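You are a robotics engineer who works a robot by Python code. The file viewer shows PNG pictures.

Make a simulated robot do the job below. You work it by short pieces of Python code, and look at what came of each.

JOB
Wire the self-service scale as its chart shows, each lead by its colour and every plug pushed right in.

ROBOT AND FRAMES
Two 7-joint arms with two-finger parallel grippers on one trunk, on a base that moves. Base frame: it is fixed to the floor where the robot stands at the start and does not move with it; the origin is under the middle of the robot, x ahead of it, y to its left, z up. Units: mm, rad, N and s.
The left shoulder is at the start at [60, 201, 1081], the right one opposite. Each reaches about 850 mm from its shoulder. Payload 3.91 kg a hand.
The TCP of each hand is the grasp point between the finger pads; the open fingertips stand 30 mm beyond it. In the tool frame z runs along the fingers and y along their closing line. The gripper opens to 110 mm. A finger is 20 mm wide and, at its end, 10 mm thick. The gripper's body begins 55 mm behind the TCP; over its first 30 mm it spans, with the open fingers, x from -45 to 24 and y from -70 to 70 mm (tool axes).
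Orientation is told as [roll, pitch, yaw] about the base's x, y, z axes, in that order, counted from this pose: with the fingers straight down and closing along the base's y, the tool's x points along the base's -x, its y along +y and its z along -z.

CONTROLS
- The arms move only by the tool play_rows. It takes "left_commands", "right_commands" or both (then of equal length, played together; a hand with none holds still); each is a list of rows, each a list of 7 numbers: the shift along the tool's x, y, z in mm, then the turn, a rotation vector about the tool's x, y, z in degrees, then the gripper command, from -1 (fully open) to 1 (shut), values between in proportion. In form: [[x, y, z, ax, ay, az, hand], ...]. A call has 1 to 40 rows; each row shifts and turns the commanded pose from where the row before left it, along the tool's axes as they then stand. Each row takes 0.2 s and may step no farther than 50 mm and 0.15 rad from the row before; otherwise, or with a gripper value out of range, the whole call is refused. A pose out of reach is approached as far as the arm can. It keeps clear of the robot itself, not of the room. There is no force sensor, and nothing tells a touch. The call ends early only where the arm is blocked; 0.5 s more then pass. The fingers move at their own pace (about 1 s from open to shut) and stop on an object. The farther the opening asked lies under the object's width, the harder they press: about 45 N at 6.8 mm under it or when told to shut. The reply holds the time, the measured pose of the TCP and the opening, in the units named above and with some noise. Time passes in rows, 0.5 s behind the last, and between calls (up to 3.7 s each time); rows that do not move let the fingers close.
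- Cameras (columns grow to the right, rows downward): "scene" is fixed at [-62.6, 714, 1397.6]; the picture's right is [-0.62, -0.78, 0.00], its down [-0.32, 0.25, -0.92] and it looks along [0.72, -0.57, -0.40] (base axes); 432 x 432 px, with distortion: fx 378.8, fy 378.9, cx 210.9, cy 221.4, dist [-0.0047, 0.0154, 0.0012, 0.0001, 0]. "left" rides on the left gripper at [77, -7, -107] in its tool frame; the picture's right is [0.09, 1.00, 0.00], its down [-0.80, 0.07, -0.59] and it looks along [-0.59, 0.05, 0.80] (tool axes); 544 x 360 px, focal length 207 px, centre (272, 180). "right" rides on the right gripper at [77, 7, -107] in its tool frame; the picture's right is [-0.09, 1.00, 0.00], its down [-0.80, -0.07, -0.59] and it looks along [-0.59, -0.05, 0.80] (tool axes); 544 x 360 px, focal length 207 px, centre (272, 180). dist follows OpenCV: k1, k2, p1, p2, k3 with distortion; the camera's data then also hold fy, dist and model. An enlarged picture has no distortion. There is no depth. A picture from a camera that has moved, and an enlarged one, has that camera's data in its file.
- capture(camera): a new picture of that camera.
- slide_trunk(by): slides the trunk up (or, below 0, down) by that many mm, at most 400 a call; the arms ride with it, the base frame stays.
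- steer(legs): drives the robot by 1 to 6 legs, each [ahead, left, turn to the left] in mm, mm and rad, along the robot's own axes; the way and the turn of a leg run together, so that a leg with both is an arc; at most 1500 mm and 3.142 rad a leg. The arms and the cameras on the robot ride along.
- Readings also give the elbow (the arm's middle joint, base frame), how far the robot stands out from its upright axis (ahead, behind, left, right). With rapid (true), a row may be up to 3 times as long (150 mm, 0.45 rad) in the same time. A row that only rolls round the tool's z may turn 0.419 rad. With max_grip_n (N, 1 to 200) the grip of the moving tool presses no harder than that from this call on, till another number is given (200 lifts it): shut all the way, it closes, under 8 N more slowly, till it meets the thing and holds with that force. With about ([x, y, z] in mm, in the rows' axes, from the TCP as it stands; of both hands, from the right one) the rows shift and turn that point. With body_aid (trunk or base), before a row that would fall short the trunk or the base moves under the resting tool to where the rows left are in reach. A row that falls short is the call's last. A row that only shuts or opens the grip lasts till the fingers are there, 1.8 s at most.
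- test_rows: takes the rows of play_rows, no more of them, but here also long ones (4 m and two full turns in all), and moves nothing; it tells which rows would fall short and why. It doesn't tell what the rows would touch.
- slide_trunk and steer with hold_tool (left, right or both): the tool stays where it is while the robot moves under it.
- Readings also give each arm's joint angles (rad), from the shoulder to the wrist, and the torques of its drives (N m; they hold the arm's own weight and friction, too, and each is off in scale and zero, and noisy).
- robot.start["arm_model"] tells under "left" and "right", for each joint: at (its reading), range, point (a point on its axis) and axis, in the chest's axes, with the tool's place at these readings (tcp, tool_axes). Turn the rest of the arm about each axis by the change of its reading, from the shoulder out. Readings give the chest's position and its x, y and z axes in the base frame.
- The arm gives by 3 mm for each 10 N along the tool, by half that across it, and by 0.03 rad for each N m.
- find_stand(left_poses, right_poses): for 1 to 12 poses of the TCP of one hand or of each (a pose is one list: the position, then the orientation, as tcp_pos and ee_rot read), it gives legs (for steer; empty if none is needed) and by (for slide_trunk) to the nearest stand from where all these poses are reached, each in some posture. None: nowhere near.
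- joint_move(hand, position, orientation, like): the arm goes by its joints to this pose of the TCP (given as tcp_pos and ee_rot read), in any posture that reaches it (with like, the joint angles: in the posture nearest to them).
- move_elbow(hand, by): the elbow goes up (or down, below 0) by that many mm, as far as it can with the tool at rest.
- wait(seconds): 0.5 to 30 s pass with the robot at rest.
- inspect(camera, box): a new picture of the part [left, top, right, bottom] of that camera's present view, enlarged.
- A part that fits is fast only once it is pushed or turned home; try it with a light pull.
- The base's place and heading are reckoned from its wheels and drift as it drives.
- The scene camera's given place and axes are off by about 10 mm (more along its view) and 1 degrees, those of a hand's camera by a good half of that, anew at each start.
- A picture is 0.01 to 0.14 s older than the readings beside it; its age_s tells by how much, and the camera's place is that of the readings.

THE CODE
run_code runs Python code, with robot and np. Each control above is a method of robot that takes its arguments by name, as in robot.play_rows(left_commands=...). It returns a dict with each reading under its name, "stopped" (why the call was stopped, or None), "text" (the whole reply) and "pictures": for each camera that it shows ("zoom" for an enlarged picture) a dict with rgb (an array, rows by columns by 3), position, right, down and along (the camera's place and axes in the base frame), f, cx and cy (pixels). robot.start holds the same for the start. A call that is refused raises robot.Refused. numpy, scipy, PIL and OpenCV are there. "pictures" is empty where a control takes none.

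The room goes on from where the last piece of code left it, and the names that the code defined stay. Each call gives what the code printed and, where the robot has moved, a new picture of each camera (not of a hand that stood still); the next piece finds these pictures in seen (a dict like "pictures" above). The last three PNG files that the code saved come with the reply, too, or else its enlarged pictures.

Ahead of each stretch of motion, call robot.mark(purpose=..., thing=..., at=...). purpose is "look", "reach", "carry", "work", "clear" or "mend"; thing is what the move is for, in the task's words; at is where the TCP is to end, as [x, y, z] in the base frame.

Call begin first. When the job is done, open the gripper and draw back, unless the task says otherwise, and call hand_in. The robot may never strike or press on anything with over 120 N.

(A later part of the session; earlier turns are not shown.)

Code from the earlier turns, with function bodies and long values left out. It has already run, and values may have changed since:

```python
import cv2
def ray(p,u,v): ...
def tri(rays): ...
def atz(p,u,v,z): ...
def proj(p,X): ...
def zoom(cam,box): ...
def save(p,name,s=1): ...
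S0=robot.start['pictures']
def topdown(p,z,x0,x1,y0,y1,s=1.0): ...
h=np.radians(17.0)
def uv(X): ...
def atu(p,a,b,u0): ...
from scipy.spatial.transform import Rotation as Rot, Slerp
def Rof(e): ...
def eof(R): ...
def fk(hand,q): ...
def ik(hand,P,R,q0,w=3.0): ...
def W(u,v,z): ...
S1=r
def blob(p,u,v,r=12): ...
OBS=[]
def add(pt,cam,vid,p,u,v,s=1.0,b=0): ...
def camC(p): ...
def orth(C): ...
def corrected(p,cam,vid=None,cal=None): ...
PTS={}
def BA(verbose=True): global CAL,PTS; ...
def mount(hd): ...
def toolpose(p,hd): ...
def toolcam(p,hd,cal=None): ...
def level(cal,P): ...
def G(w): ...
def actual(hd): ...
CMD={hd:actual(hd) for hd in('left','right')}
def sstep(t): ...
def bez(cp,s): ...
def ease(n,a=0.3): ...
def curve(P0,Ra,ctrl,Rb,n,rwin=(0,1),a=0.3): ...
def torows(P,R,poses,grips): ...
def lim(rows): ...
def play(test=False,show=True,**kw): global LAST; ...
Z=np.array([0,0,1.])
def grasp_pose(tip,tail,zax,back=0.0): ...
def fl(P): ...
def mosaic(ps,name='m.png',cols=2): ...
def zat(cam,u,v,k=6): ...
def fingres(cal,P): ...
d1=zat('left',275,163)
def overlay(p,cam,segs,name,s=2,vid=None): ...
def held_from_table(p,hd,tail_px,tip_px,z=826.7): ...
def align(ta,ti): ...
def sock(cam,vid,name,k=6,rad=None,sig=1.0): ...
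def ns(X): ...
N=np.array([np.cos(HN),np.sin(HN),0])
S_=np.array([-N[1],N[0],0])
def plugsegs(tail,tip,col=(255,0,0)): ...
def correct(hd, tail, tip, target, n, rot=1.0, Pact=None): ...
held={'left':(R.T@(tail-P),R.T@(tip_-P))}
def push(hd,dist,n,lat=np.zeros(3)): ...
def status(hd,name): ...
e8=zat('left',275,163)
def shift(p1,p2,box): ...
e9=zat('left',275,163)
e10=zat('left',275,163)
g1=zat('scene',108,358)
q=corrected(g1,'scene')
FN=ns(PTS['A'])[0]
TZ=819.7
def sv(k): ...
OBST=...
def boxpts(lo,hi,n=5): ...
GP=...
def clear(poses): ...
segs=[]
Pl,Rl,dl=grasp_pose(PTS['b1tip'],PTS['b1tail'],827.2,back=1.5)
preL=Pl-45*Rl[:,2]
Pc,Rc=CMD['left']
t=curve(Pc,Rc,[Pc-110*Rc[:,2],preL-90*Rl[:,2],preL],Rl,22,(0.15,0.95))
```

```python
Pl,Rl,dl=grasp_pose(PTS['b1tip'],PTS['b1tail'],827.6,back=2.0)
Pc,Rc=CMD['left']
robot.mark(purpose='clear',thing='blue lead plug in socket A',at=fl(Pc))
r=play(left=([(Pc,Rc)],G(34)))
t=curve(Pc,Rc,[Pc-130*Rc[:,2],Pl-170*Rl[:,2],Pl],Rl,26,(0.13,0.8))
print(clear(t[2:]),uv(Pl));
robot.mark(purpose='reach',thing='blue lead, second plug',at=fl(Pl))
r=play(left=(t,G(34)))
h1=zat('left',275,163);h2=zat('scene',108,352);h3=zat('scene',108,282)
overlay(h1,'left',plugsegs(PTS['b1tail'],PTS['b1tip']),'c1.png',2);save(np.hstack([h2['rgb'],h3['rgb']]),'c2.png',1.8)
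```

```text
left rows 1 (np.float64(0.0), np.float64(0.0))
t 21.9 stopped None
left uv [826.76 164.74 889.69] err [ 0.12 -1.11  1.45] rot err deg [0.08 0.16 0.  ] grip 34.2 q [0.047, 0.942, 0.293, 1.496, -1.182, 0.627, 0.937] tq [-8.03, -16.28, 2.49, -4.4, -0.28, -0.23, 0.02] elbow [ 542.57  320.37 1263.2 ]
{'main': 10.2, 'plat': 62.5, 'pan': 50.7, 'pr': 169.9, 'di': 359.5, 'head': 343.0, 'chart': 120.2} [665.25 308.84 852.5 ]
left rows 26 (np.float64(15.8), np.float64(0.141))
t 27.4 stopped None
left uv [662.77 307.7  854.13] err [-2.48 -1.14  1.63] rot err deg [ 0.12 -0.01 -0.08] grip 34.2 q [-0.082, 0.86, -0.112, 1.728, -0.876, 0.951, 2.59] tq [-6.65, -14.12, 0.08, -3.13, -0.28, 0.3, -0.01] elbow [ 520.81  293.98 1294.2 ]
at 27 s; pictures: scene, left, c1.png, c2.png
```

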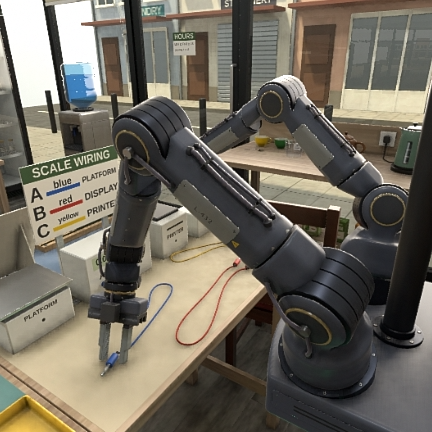

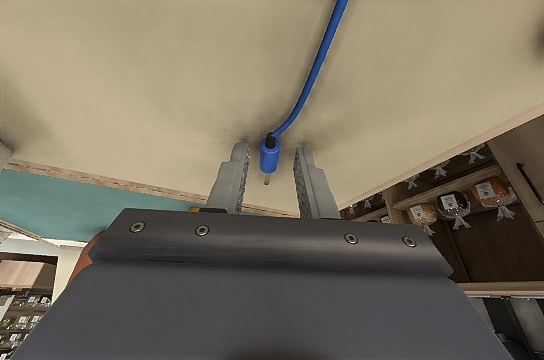

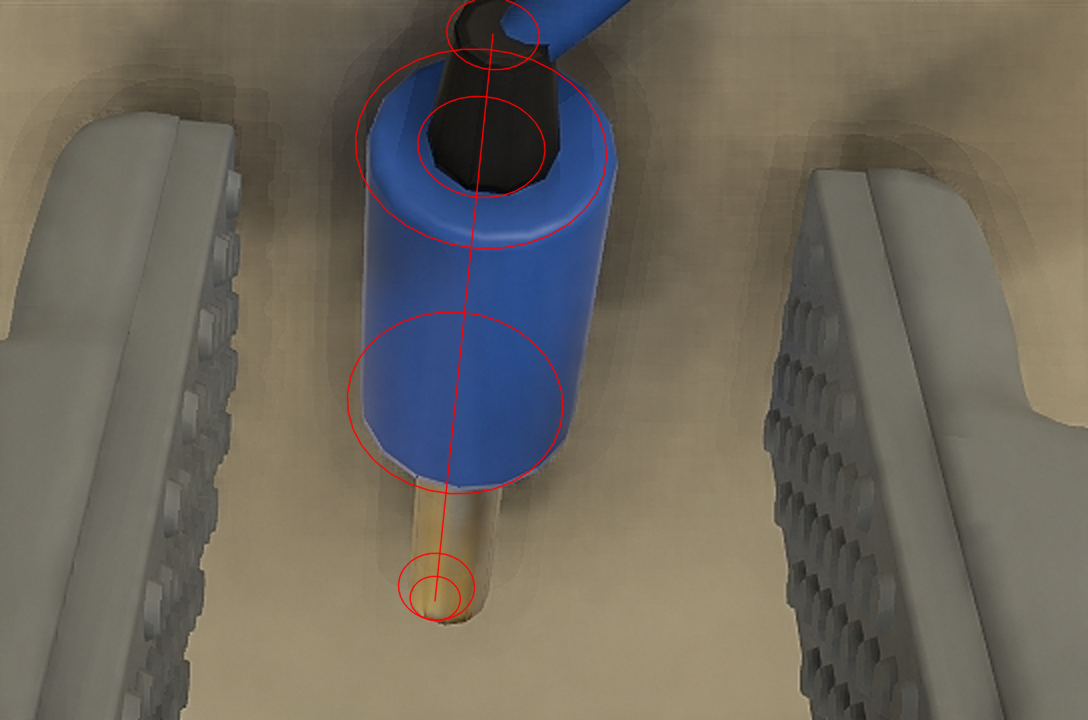

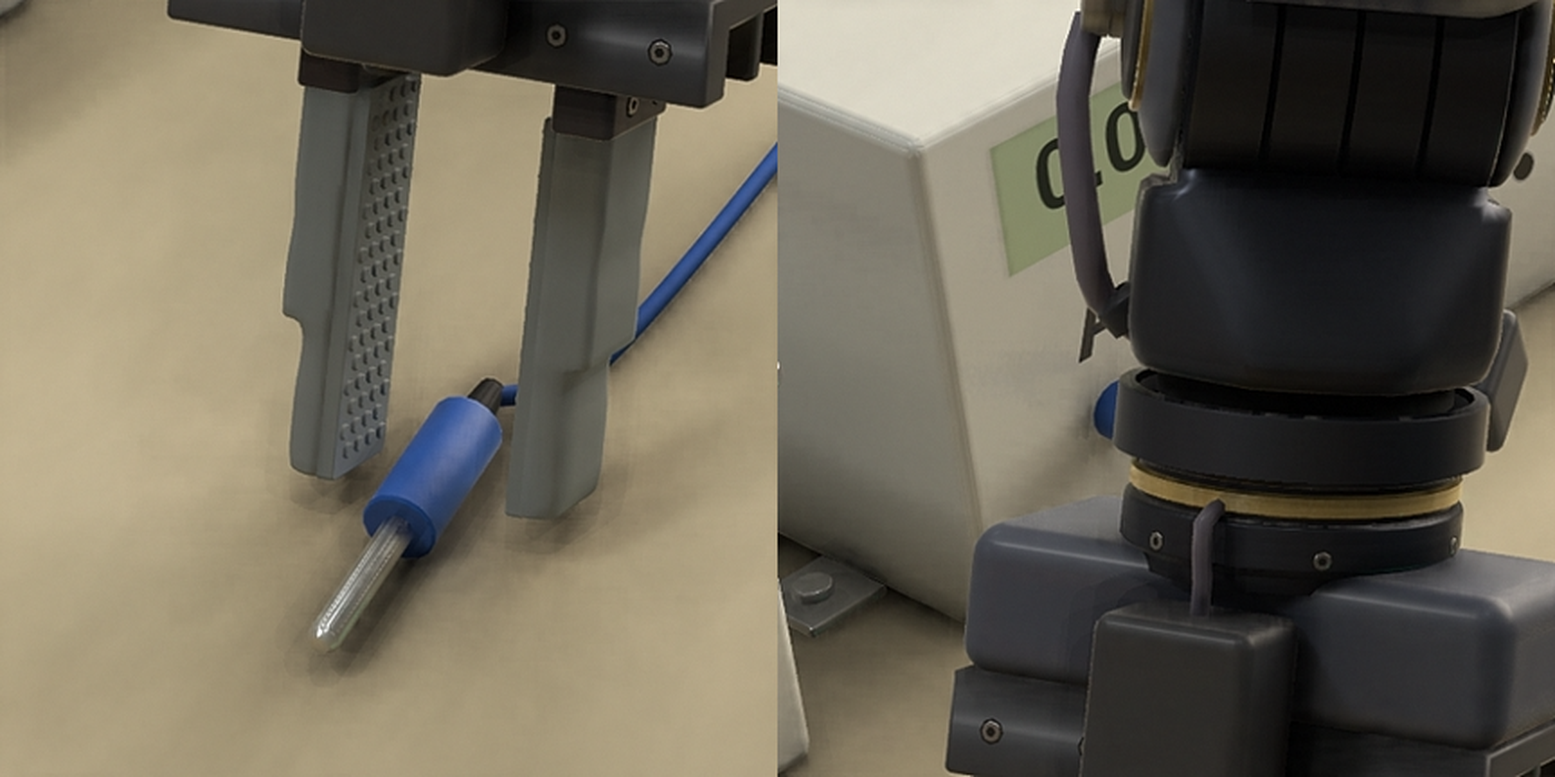

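```python
Pc,Rc=CMD['left'];Pn=Pc-1.7*Rc[:,1]
robot.mark(purpose='reach',thing='blue lead, second plug',at=fl(Pn))
r=play(left=([(Pn,Rc),(Pn,Rc)],[G(28),1.0]))
h4=zat('left',275,163);save(h4,'c1.png',2)
print('vs first grip',shift(d1,h4,(200,0,330,130)),shift(d1,h4,(205,205,300,260)),shift(d1,h4,(215,280,262,325)))
```

```text
left rows 2 (np.float64(1.7), np.float64(0.0))
t 28.3 stopped None
left uv [664.57 308.88 853.59] err [-2.29 -0.5   1.09] rot err deg [0.14 0.18 0.  ] grip 13.4 q [-0.08, 0.866, -0.11, 1.717, -0.873, 0.958, 2.581] tq [-6.84, -13.33, 0.57, -3.94, -0.27, 0.06, -0.06] elbow [ 525.22  293.36 1293.  ]
vs first grip (2, 3, 0.955) (-4, -1, 0.876) (-6, -4, 0.817)
at 28 s; pictures: scene, left, c1.png
```

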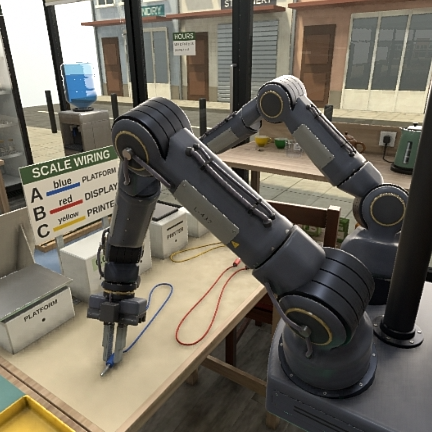

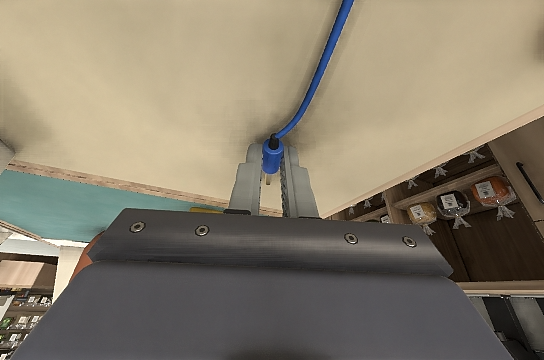

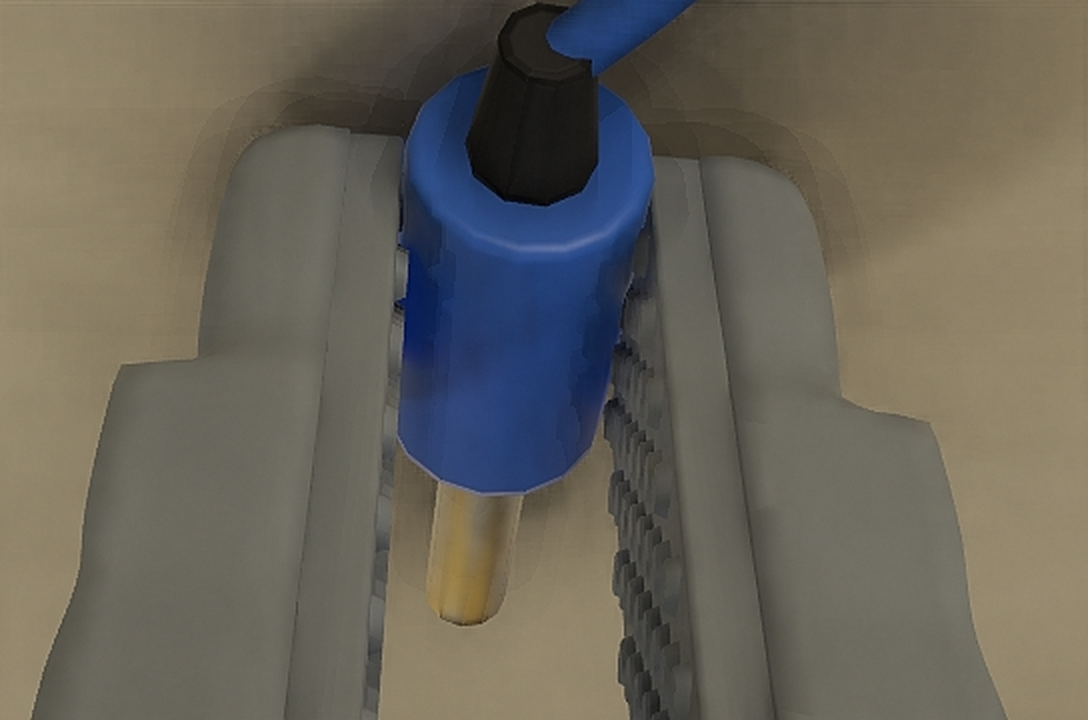

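```python
LP=67.2
def held_from_px(p,hd,tail_px,tip_px,dtail):
    q=toolcam(p,hd);o,a=ray(q,*tail_px);_,b=ray(q,*tip_px);T=o+a*dtail
    c=(T-o)@b;s=c+np.sqrt(c*c-dtail**2+LP**2);return T,o+b*s
oL=toolcam(h4,'left')['position'];dT=np.linalg.norm(held['left'][0]-oL);print(dT,held['left'],held_from_px(d1,'left',(265,17.5),(236.5,309),dT))
held['left']=held_from_px(h4,'left',(269.5,20.5),(230.5,305),dT);print(held['left'])
def carry(hd,name,n,gap=10,lift=85,back=70,up=25,rwin=(0.08,0.92),go=True,thing=''):
    ta,ti=held[hd];Ri=align(ta,ti);Pi=PTS[name]-gap*N-Ri@ti;print('target',ns(Pi),np.degrees(eof(Ri)))
    Pc,Rc=CMD[hd];t=curve(Pc,Rc,[Pc+lift*Z,Pi-back*N+up*Z,Pi],Ri,n,rwin)
    print(clear(t),'max tip n',max(ns(p_+r_@ti)[0] for p_,r_ in t)-FN)
    rows=torows(Pc,Rc,t,1.0);rr=robot.test_rows(**{hd+'_commands':rows});print(rr['text'],lim(rows))
    if go and 'every row' in rr['text']:
        robot.mark(purpose='carry',thing=thing,at=fl(Pi));return play(**{hd:(t,1.0)})
    return t
r=carry('left','PLAT',22,lift=70,back=60,up=20,thing='blue lead plug to the PLATFORM socket')
status('left','PLAT')
i1=zat('left',272,175);i2=zat('scene',55,322);save(i1,'c1.png',2);save(i2,'c2.png',3)
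```

```text
141.7291506751463 (array([22.69, -0.5 , 19.52]), array([-38.52,   0.83,  47.17])) (array([22.07, -0.59, 19.25]), array([-39.47,   0.54,  46.23]))
(array([21.81, -0.06, 19.11]), array([-39.33,  -0.44,  46.99]))
target [786.   346.87 888.08] [  0.   -24.51  16.82]
{'main': 76.4, 'plat': 43.7, 'pan': 46.7, 'pr': 271.3, 'di': 447.1, 'head': 439.3, 'chart': 158.9} max tip n -10.120391235679335
every row is in reach (np.float64(9.4), np.float64(0.131))
left rows 22 (np.float64(9.4), np.float64(0.131))
t 32.8 stopped None
left uv [787.7  341.48 889.26] err [-1.29  1.49  1.18] rot err deg [-0.14  0.02  0.15] grip 13.3 q [0.449, 0.752, 0.333, 1.641, -1.082, 0.476, 0.574] tq [-7.05, -15.82, 2.63, -4.01, -0.21, -0.42, 0.0] elbow [ 475.11  417.12 1281.7 ]
tip [-11.32   1.55   1.16]
at 33 s; pictures: scene, left, c1.png, c2.png
```

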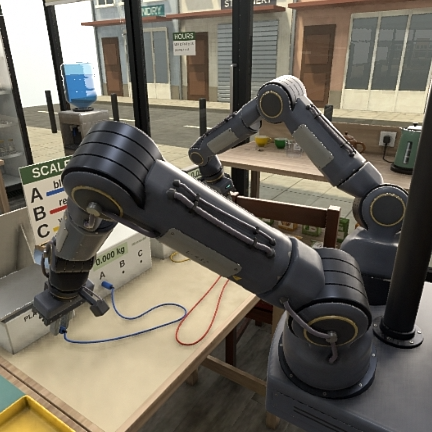

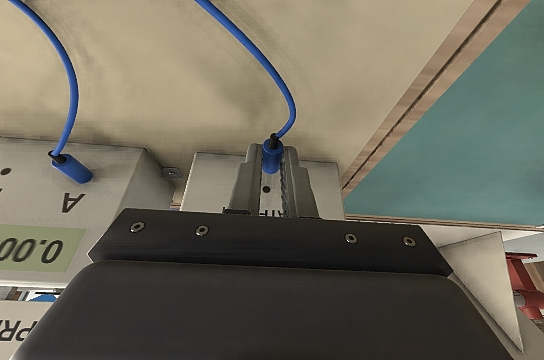

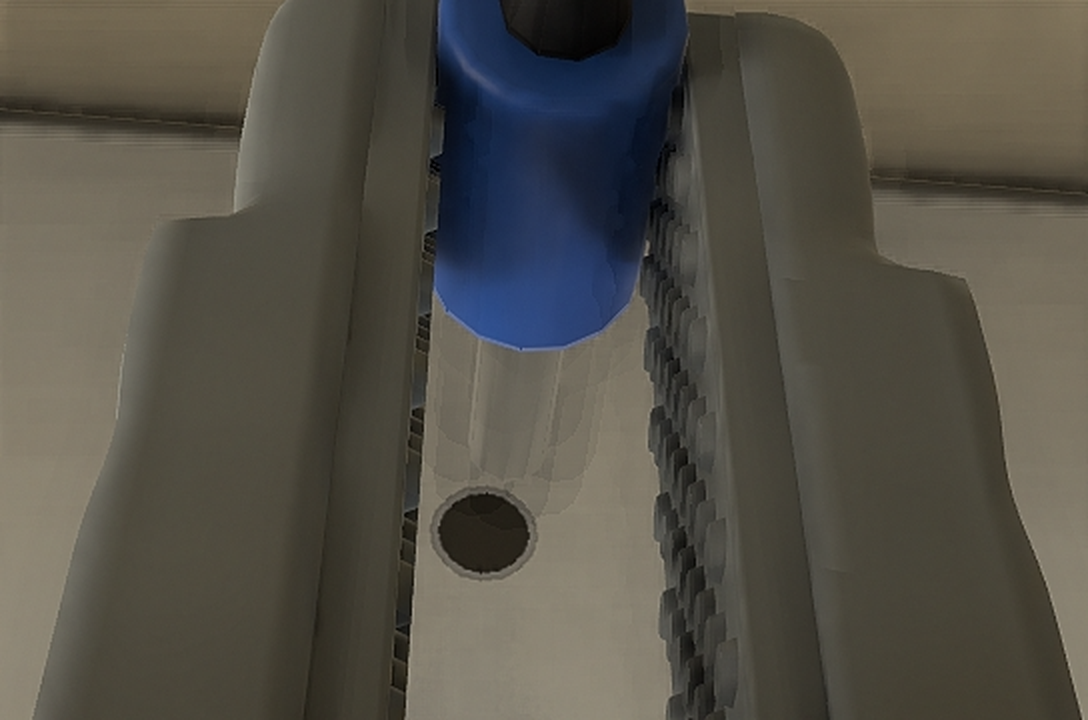

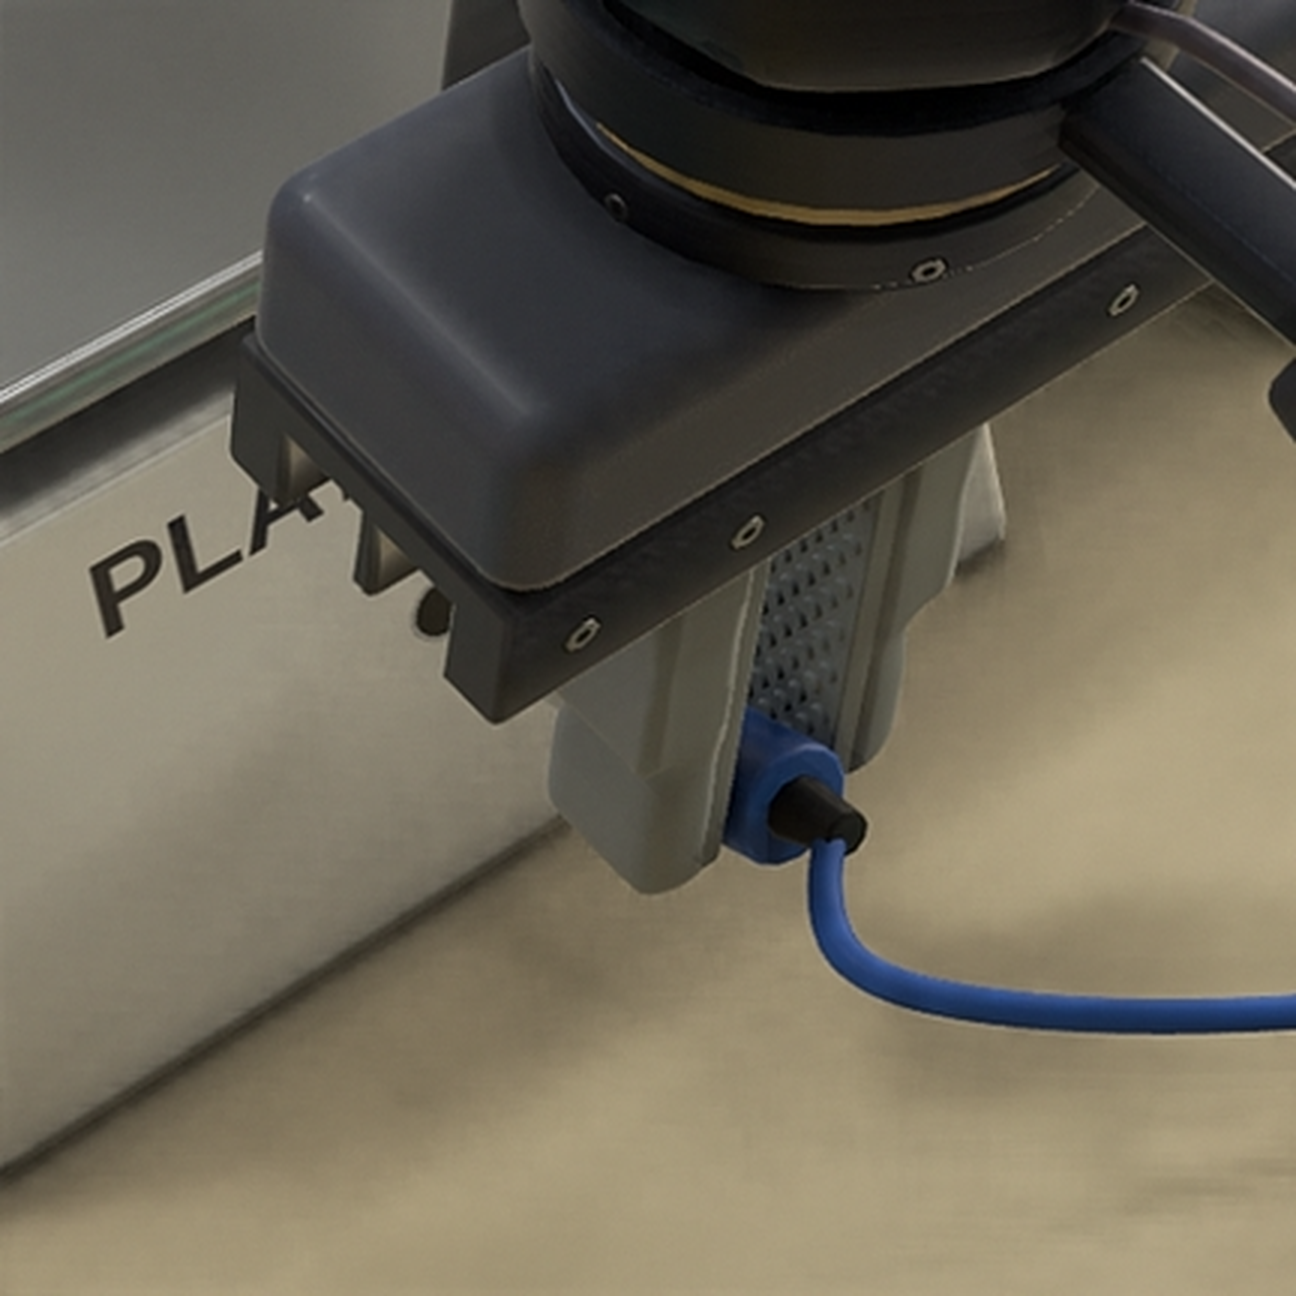

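```python
i3=zat('left',275,163)
print('slip',shift(h4,i3,(215,0,320,100)))
u_,v_=blob(i1,242,266,32);OBS.append(('PLAT','left','left5',i1,u_,v_,1.0));print(u_,v_)
i4=zat('left',20,171);q=corrected(i4,'left');a,b=proj(q,PTS['B']);print(a,b)
try:
    u_,v_=blob(i4,a,b,min(int(a)-1,40));print(u_,v_);OBS.append(('B','left','left5',i4,u_,v_,1.5))
except Exception as ex: print(ex)
s=BA(False);print(CAL['left'],CAL['left5'],ns(PTS['PLAT']),ns(PTS['A']))
qs=corrected(i2,'scene');qh=corrected(i3,'left','left5')
tail,e=tri([ray(qs,845/3-.33,830/3-.33),ray(qh,269.5,20.5)]);print('tail',ns(tail-PTS['PLAT']),e,np.linalg.norm(tail-qh['position']))
def along_ray(q,px,T,L=LP):
    o,b=ray(q,*px);c=(T-o)@b;return o+b*(c+np.sqrt(c*c-(T-o)@(T-o)+L*L))
tip=along_ray(qh,(230.5,305),tail);print('tip',ns(tip-PTS['PLAT']))
i5=zat('left',72,170);save(i5,'c3.png',1.5)
overlay(i3,'left',plugsegs(tail,tip),'c1.png',2,'left5');overlay(i2,'scene',plugsegs(tail,tip),'c2.png',2)
```

```text
slip (-105, 219, 0.596)
241.4353042907691 265.9526809268293
20.47386854479487 172.1814826973649
24.610113083222828 180.38353340075335
[-0.09  0.45 -3.47  0.01  0.    0.  ] [-0.35 -0.47  0.09  0.   -0.    0.  ] [851.52 346.95 861.96] [851.65 171.84 861.83]
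tail [-80.27   0.29   1.44] [0.0059619679701822595, 0.005961967970297632] 140.05136033315563
tip [-13.07   0.46   0.91]
at 33 s; pictures: c3.png, c1.png, c2.png
```

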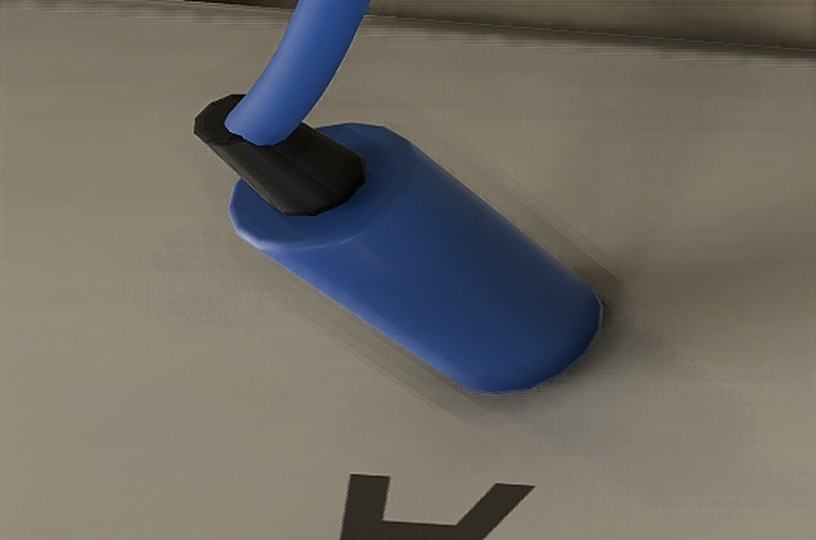

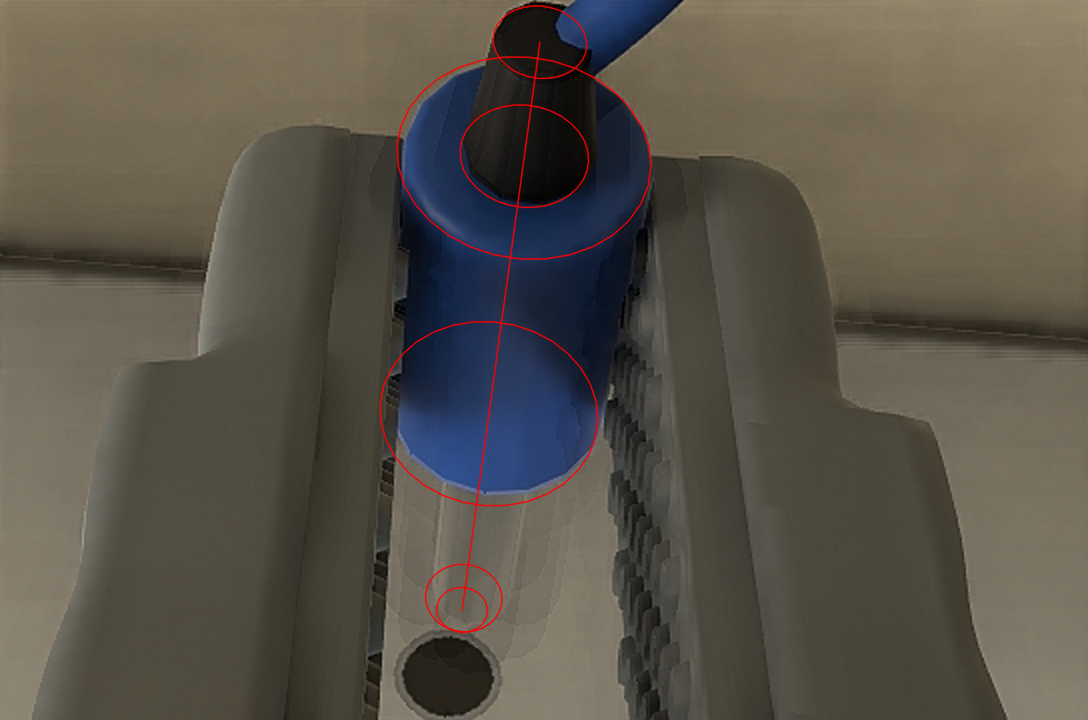

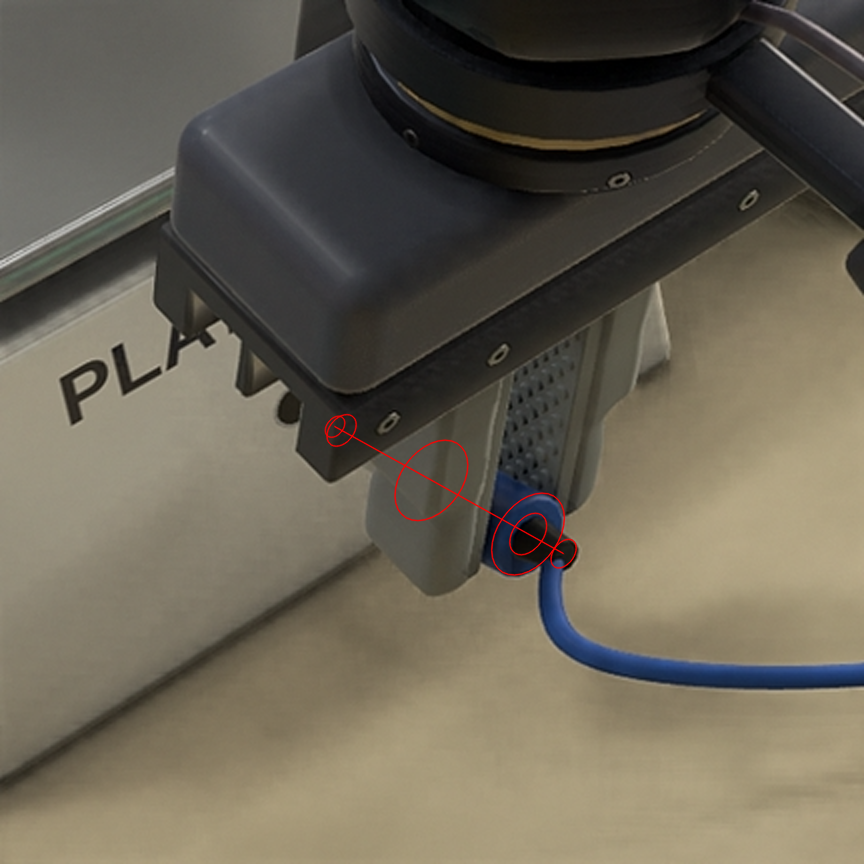

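```python
def start_in(hd,name,tail,tip,depth=6,n=6):
    P,R=actual(hd);held[hd]=(R.T@(tail-P),R.T@(tip-P))
    d=(tip-tail)/np.linalg.norm(tip-tail);D=Rot.from_rotvec(np.cross(d,N)).as_matrix()
    Pn=PTS[name]+depth*N+D@(P-tip);Pc,Rc=CMD[hd];dl=Pn-P;f=dl@N;lat=dl-f*N;print('lat',ns(lat),'fwd',f,'rot',np.degrees(np.linalg.norm(np.cross(d,N))))
    return curve(Pc,Rc,[Pc+lat+0.1*f*N,Pc+lat+0.2*f*N,Pc+dl],D@Rc,n,(0,0.4))
t=start_in('left','PLAT',tail,tip+0.25*S_)
robot.mark(purpose='work',thing='blue lead plug into the PLATFORM socket',at=fl(t[-1][0]))
r=play(left=(t,1.0));x=status('left','PLAT')
j1=zat('left',275,163);save(j1,'c1.png',2)
```

```text
lat [-0.   -0.37 -1.34] fwd 18.875326316272076 rot 0.572947080444132
left rows 6 (np.float64(4.0), np.float64(0.005))
t 34.4 stopped None
left uv [805.91 339.51 888.12] err [-1.95  0.05  1.37] rot err deg [ 0.31 -0.03  0.08] grip 13.3 q [0.436, 0.792, 0.342, 1.569, -1.07, 0.501, 0.541] tq [-6.99, -14.6, 3.27, -4.01, 0.03, -0.47, -0.12] elbow [ 486.67  416.62 1270.8 ]
tip [ 5.37 -1.3   0.23]
at 34 s; pictures: scene, left, c1.png
```

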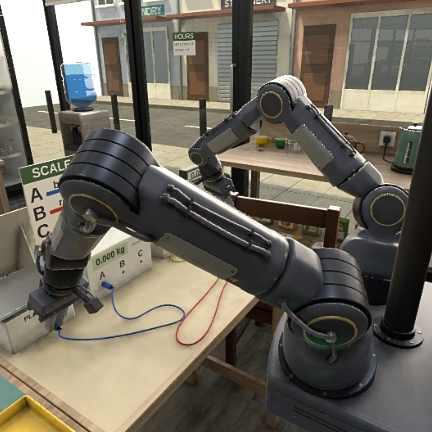

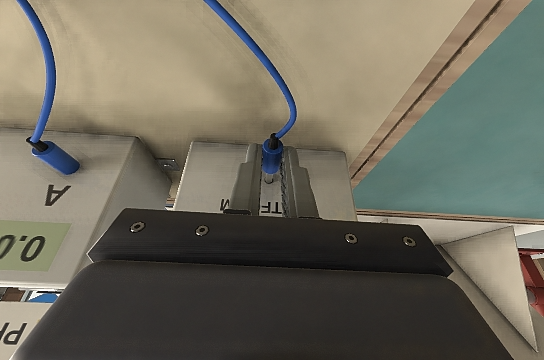

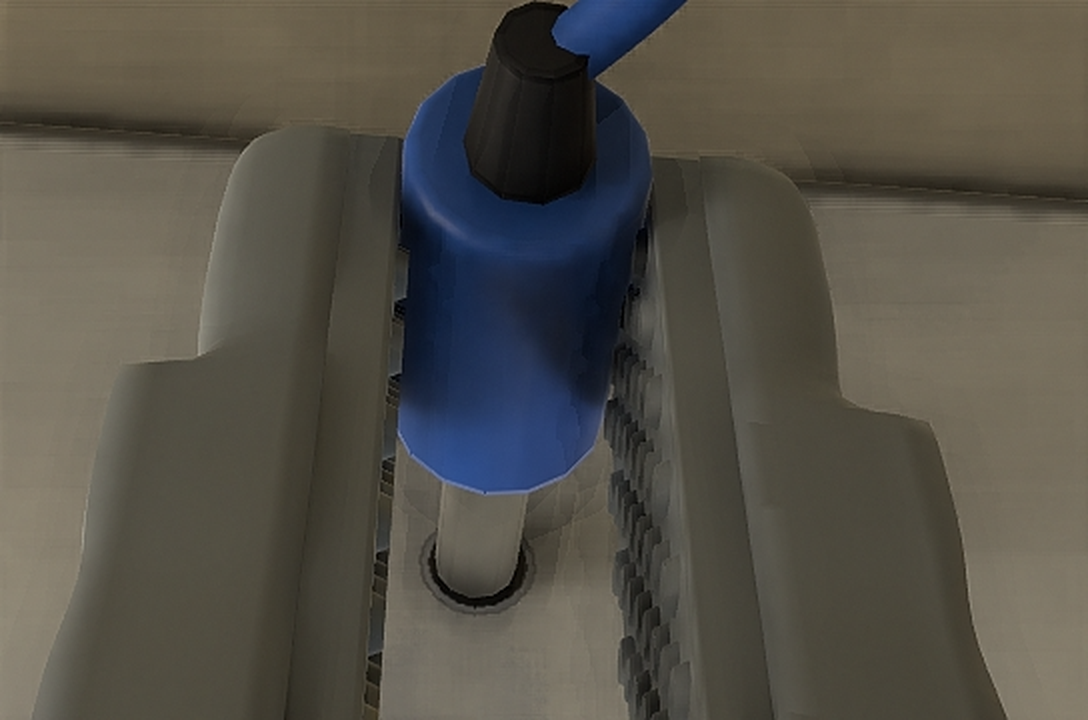

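```python
t=push('left',30.4-5.4+7.0,9,0.3*S_)
print(clear([(t[-1][0]-7*N,t[-1][1])]))
robot.mark(purpose='work',thing='blue lead plug: press home in the PLATFORM socket',at=fl(t[-1][0]))
r=play(left=(t,1.0));x=status('left','PLAT')
j2=zat('left',275,163);save(j2,'c1.png',2)
```

```text
{'main': 60.2, 'plat': 0.0, 'pan': 7.8, 'pr': 341.8, 'di': 529.4, 'head': 515.6, 'chart': 116.7}
left rows 9 (np.float64(4.5), np.float64(0.0))
t 36.2 stopped None
left uv [831.04 340.03 888.87] err [-8.83  0.55  2.12] rot err deg [0.38 1.25 0.07] grip 13.3 q [0.429, 0.862, 0.38, 1.436, -1.011, 0.59, 0.452] tq [-9.65, -17.43, 5.21, -10.87, -1.04, -3.56, -0.09] elbow [ 500.43  411.68 1251.8 ]
tip [29.91 -0.54 -0.21]
at 36 s; pictures: scene, left, c1.png
```

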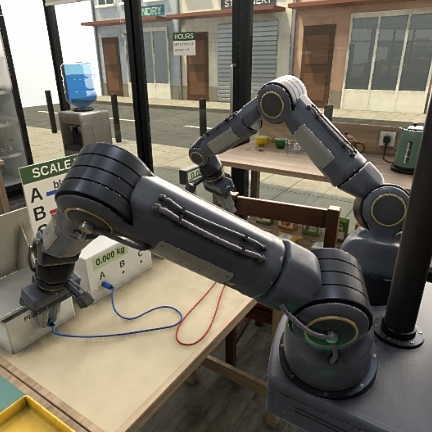

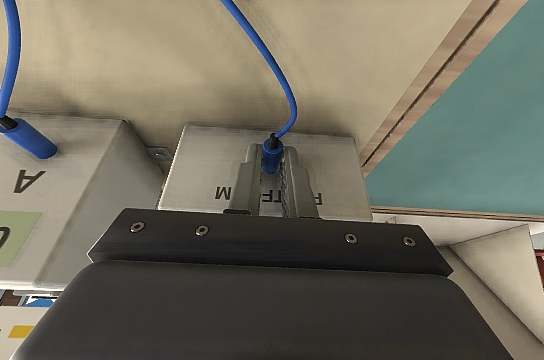

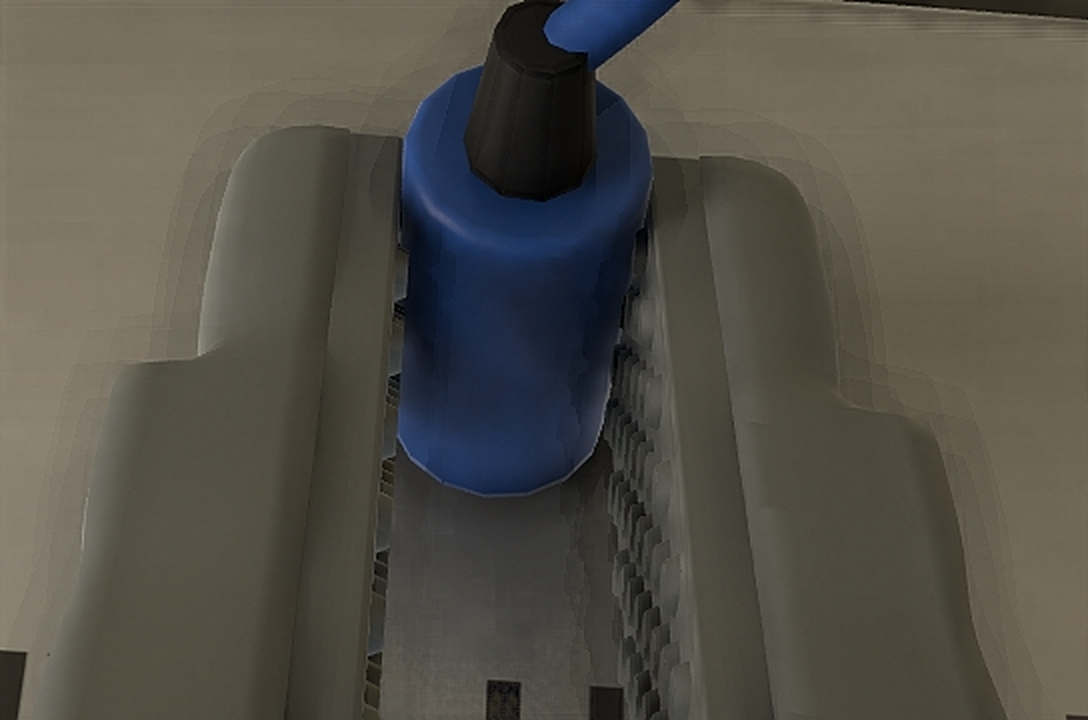

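```python
def seated(name,off=0): return plugsegs(PTS[name]+(-37.0-off)*N,PTS[name]+(30.2-off)*N)[:4]
k1=zat('scene',52,324);k2=zat('scene',108,284)
def crop_overlay(p,cam,segs,center,half=50,s=7,vid=None):
    q=corrected(p,cam,vid);c=proj(q,center);H,Wd=p['rgb'].shape[:2];l=int(np.clip(c[0]-half,0,Wd-2*half));t=int(np.clip(c[1]-half,0,H-2*half))
    im=cv2.resize(p['rgb'][t:t+2*half,l:l+2*half],None,fx=s,fy=s,interpolation=cv2.INTER_CUBIC)
    for col,pl in segs:
        pts=np.array([(proj(q,X)-[l,t]+.5)*s-.5 for X in pl]);cv2.polylines(im,[np.round(pts*16).astype('i4')],False,col,1,cv2.LINE_AA,4)
    return im
save(np.hstack([crop_overlay(k1,'scene',seated('PLAT'),PTS['PLAT']-20*N,60,6),crop_overlay(k2,'scene',seated('A'),PTS['A']-20*N,60,6)]),'c1.png')
```

```text
at 36 s; pictures: c1.png
```

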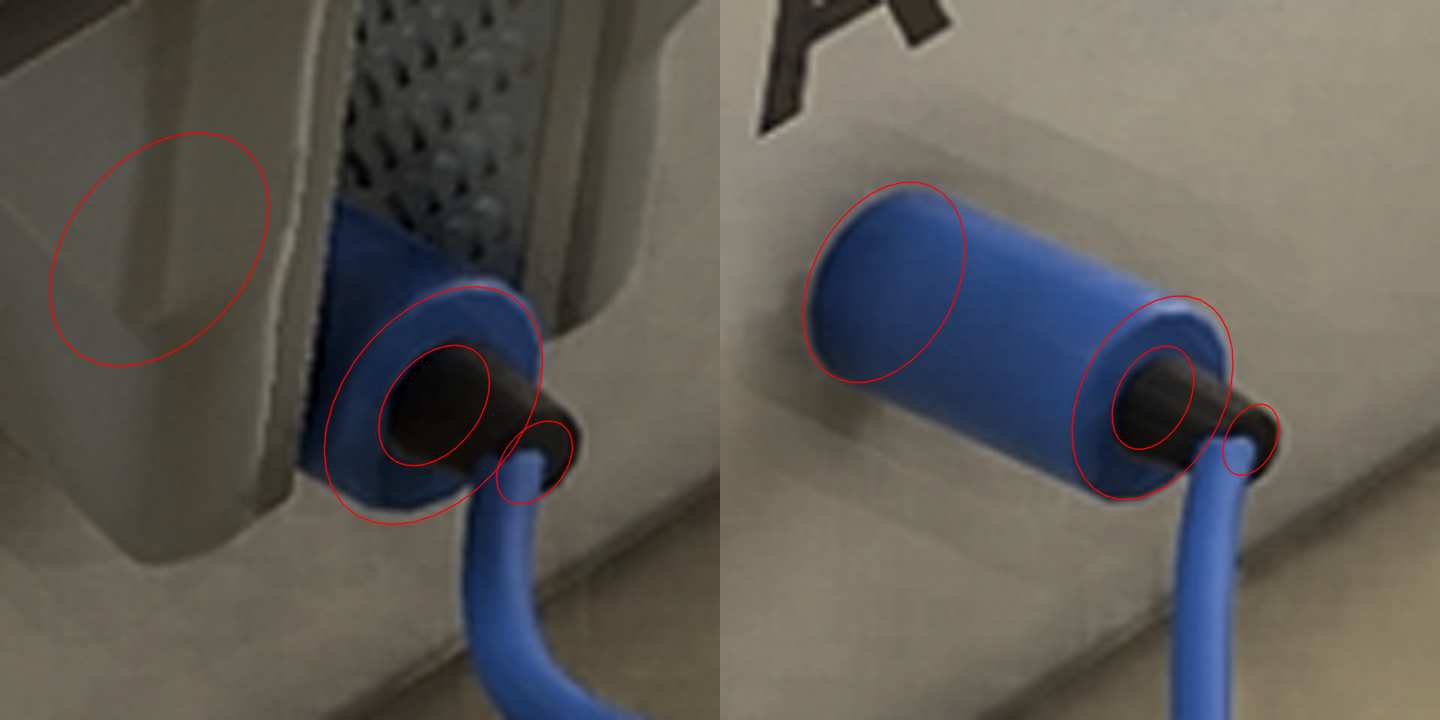

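```python
t=push('left',-11.5,5)
robot.mark(purpose='work',thing='blue lead plug: light pull check at the PLATFORM socket',at=fl(t[-1][0]))
r=play(left=(t,1.0));x=status('left','PLAT')
j3=zat('left',275,163);k3=zat('scene',52,324)
print(shift(j2,j3,(230,325,320,359)))
save(np.hstack([crop_overlay(k1,'scene',seated('PLAT'),PTS['PLAT']-20*N,60,6),crop_overlay(k3,'scene',seated('PLAT'),PTS['PLAT']-20*N,60,6)]),'c1.png')
```

```text
left rows 5 (np.float64(2.9), np.float64(0.0))
t 37.3 stopped None
left uv [829.67 338.83 887.86] err [ 1.3  -0.75  1.11] rot err deg [ 0.04 -0.02  0.01] grip 13.3 q [0.431, 0.845, 0.367, 1.47, -1.026, 0.548, 0.475] tq [-6.58, -16.98, 2.61, -3.07, 0.0, -0.09, -0.04] elbow [ 497.54  413.5  1253.8 ]
tip [29.13 -1.96 -0.03]
(-1, 1, 0.857)
at 37 s; pictures: scene, c1.png
```

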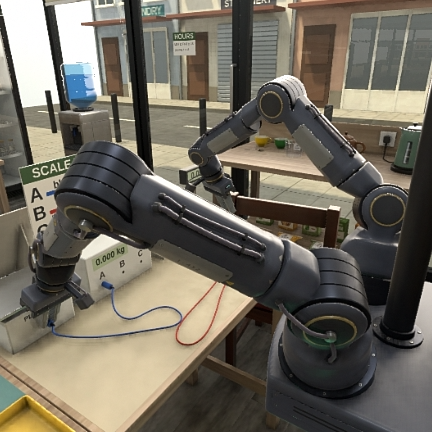

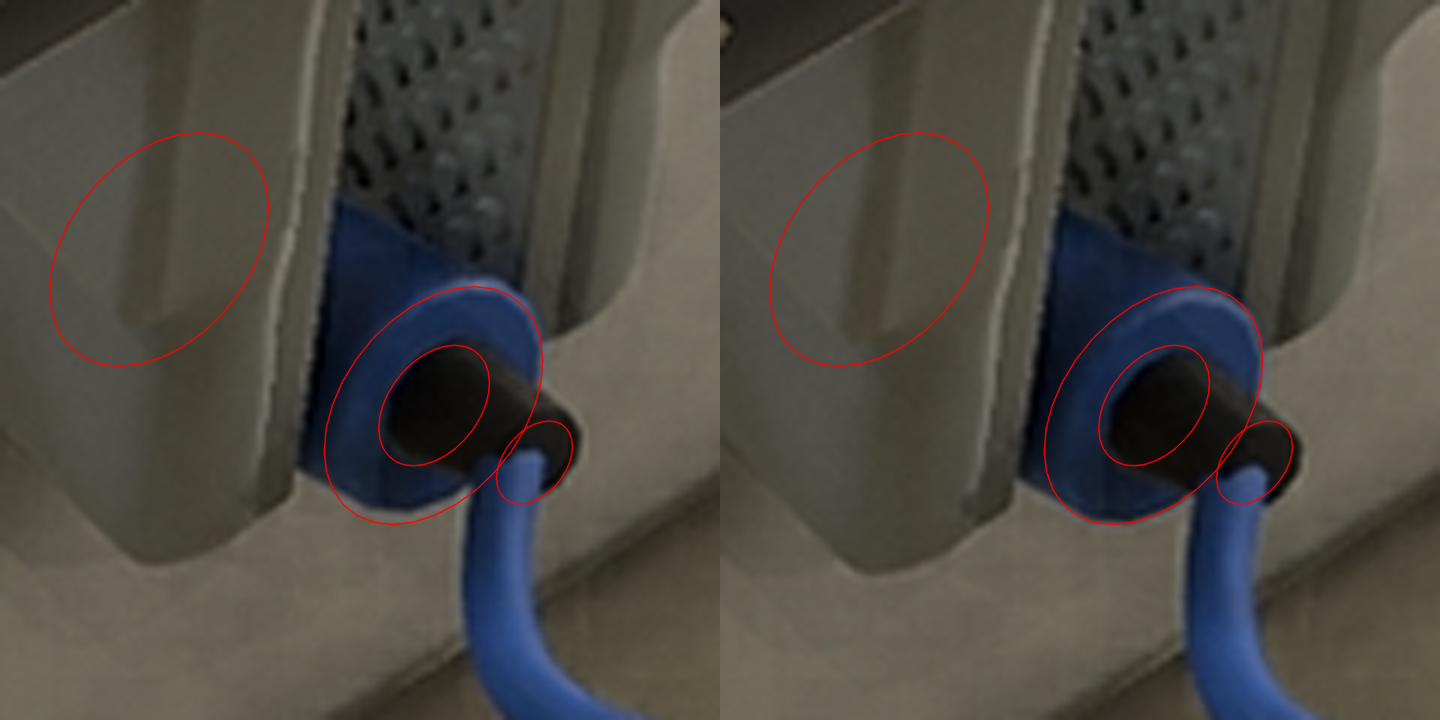

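```python
m1=zat('right',240,60,4.5)
fr3=zat('right',265,160,5);save(fr3,'c2.png',2)
overlay(m1,'right',plugsegs(PTS['y1tail'],PTS['y1tip'])+plugsegs(PTS['y2tail'],PTS['y2tip']),'c1.png',2)
Pr,Rr_,dr=grasp_pose(PTS['y2tip'],PTS['y2tail'],827.6+1.5,back=2.0);print(uv(Pr),np.degrees(eof(Rr_)))
restL=W(560,400,1230);RrestL=Rof([0,-0.15,h])
Pc,Rc=CMD['left'];n=15
tl=curve(Pc,Rc,[Pc-150*Rc[:,2],restL],RrestL,n,(0.2,1))
Pc2,Rc2=CMD['right'];tr=curve(Pc2,Rc2,[Pr-45*Rr_[:,2],Pr],Rr_,n,(0,0.6))
print(clear(tl[1:]),clear(tr));rr=play(test=True,left=(tl,G(34)),right=(tr,G(32)))
```

```text
[ 749.64 -276.86  854.  ] [  0.   -25.   -97.96]
{'main': 68.5, 'plat': 15.6, 'pan': 14.5, 'pr': 343.8, 'di': 532.8, 'head': 516.4, 'chart': 132.2} {'main': 118.1, 'plat': 390.6, 'pan': 379.5, 'pr': 8.2, 'di': 14.1, 'head': 28.0, 'chart': 147.3}
left rows 15 (np.float64(37.6), np.float64(0.03))
right rows 15 (np.float64(9.2), np.float64(0.006))
every row is in reach
at 37 s; pictures: scene, c2.png, c1.png
```

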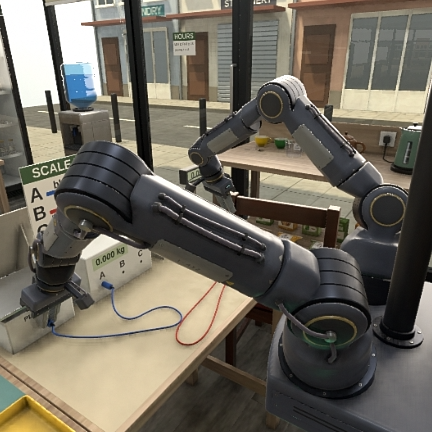

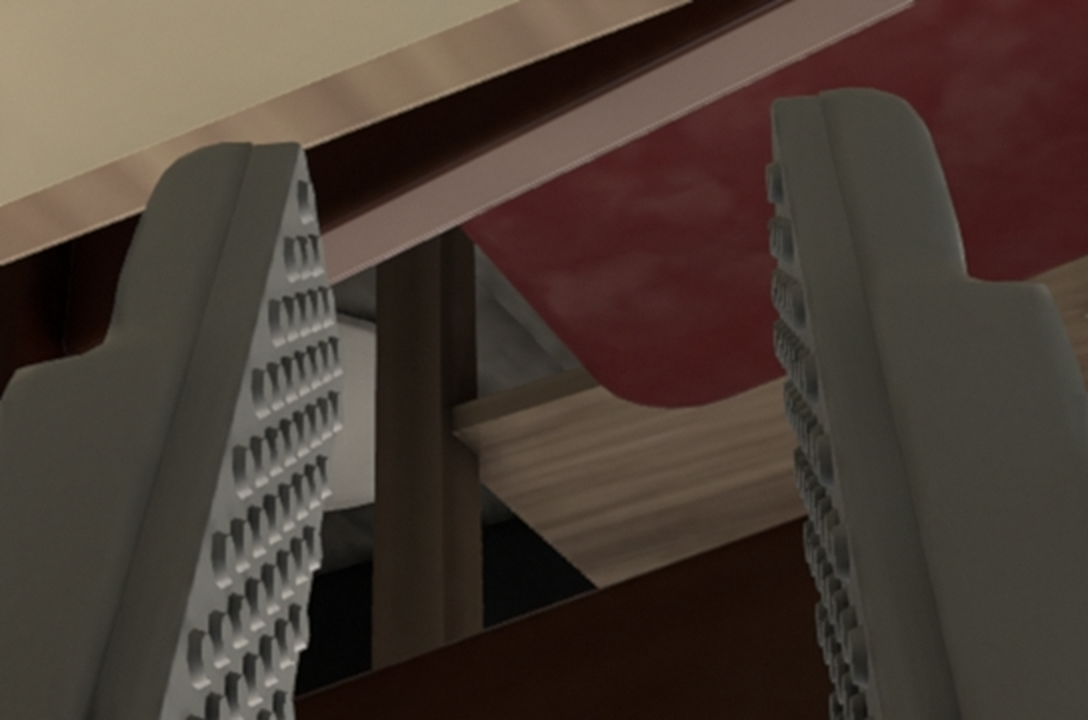

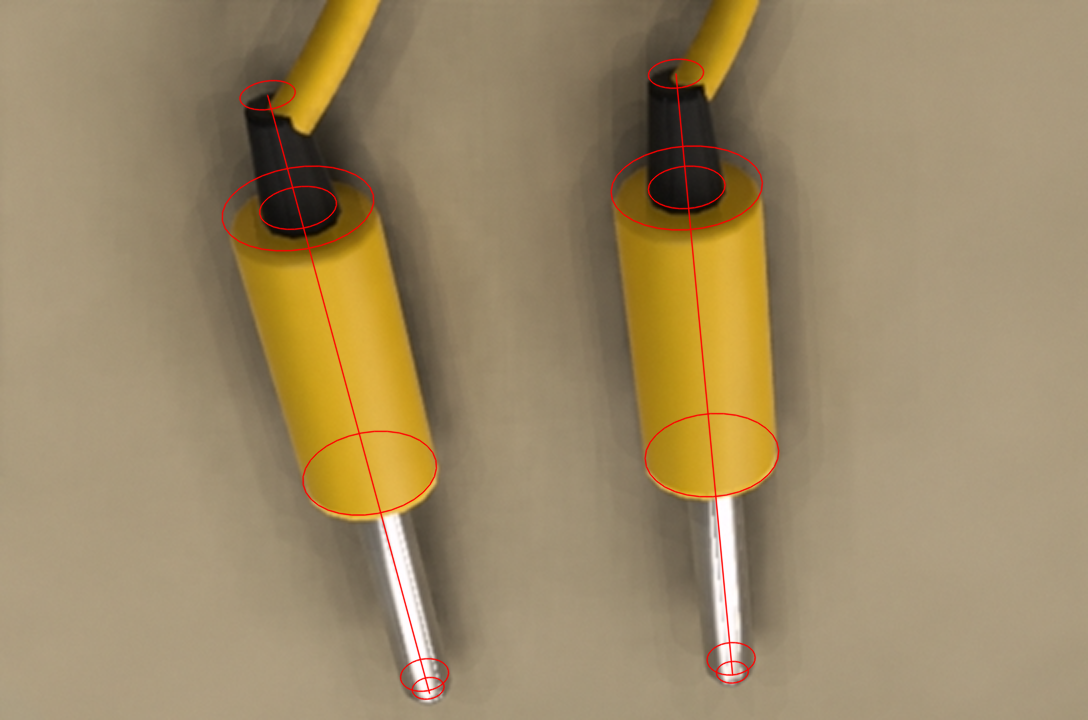

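```python
robot.mark(purpose='clear',thing='blue lead plug in the PLATFORM socket',at=fl(Pc))
r=play(left=([(Pc,Rc)],G(34)))
robot.mark(purpose='reach',thing='yellow lead plug (left hand draws back)',at=fl(Pr))
r=play(left=(tl,G(34)),right=(tr,G(32)))
n1=zat('right',265,157);n2=zat('scene',232,235)
overlay(n1,'right',plugsegs(PTS['y2tail'],PTS['y2tip']),'c1.png',2)
P,R=actual('right')
segs=[((255,0,0),[P+R@np.array(v) for v in [(10,y,0),(10,y,30),(-10,y,30),(-10,y,0)]]) for y in(-16.5,16.5,-26,26)]+[((0,255,0),[PTS[k+'tip'],PTS[k+'tail']]) for k in('y1','y2')]
save(crop_overlay(n2,'scene',segs,P+R@[0,0,20],90,6),'c2.png')
```

```text
left rows 1 (np.float64(0.0), np.float64(0.0))
t 38.1 stopped None
left uv [829.44 339.74 887.4 ] err [1.07 0.16 0.65] rot err deg [ 0.09 -0.08 -0.07] grip 34.5 q [0.433, 0.843, 0.367, 1.475, -1.028, 0.545, 0.476] tq [-6.77, -16.52, 3.14, -4.77, -0.08, -0.33, -0.08] elbow [ 497.4   414.07 1256.2 ]
left rows 15 (np.float64(37.6), np.float64(0.03))
right rows 15 (np.float64(9.2), np.float64(0.006))
t 41.5 stopped None
left uv [ 560.16  400.77 1232.35] err [0.16 0.77 2.35] rot err deg [ 0.14 -0.46 -0.24] grip 34.5 q [0.824, -0.178, 0.572, 1.539, -0.199, 1.506, -0.297] tq [-2.94, -5.84, 0.6, -7.17, -0.07, -0.12, 0.02] elbow [ 226.88  311.48 1409.3 ]
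right uv [ 746.19 -278.92  855.01] err [-3.45 -2.06  1.01] rot err deg [ 0.12  0.22 -0.  ] grip 31.9 q [-0.265, 1.1, -0.651, 1.309, -0.22, 0.983, 2.072] tq [-6.88, -15.43, -1.52, -4.55, -0.35, 0.14, -0.01] elbow [ 559.4  -139.34 1254.9 ]
at 41 s; pictures: scene, right, left, c1.png, c2.png
```

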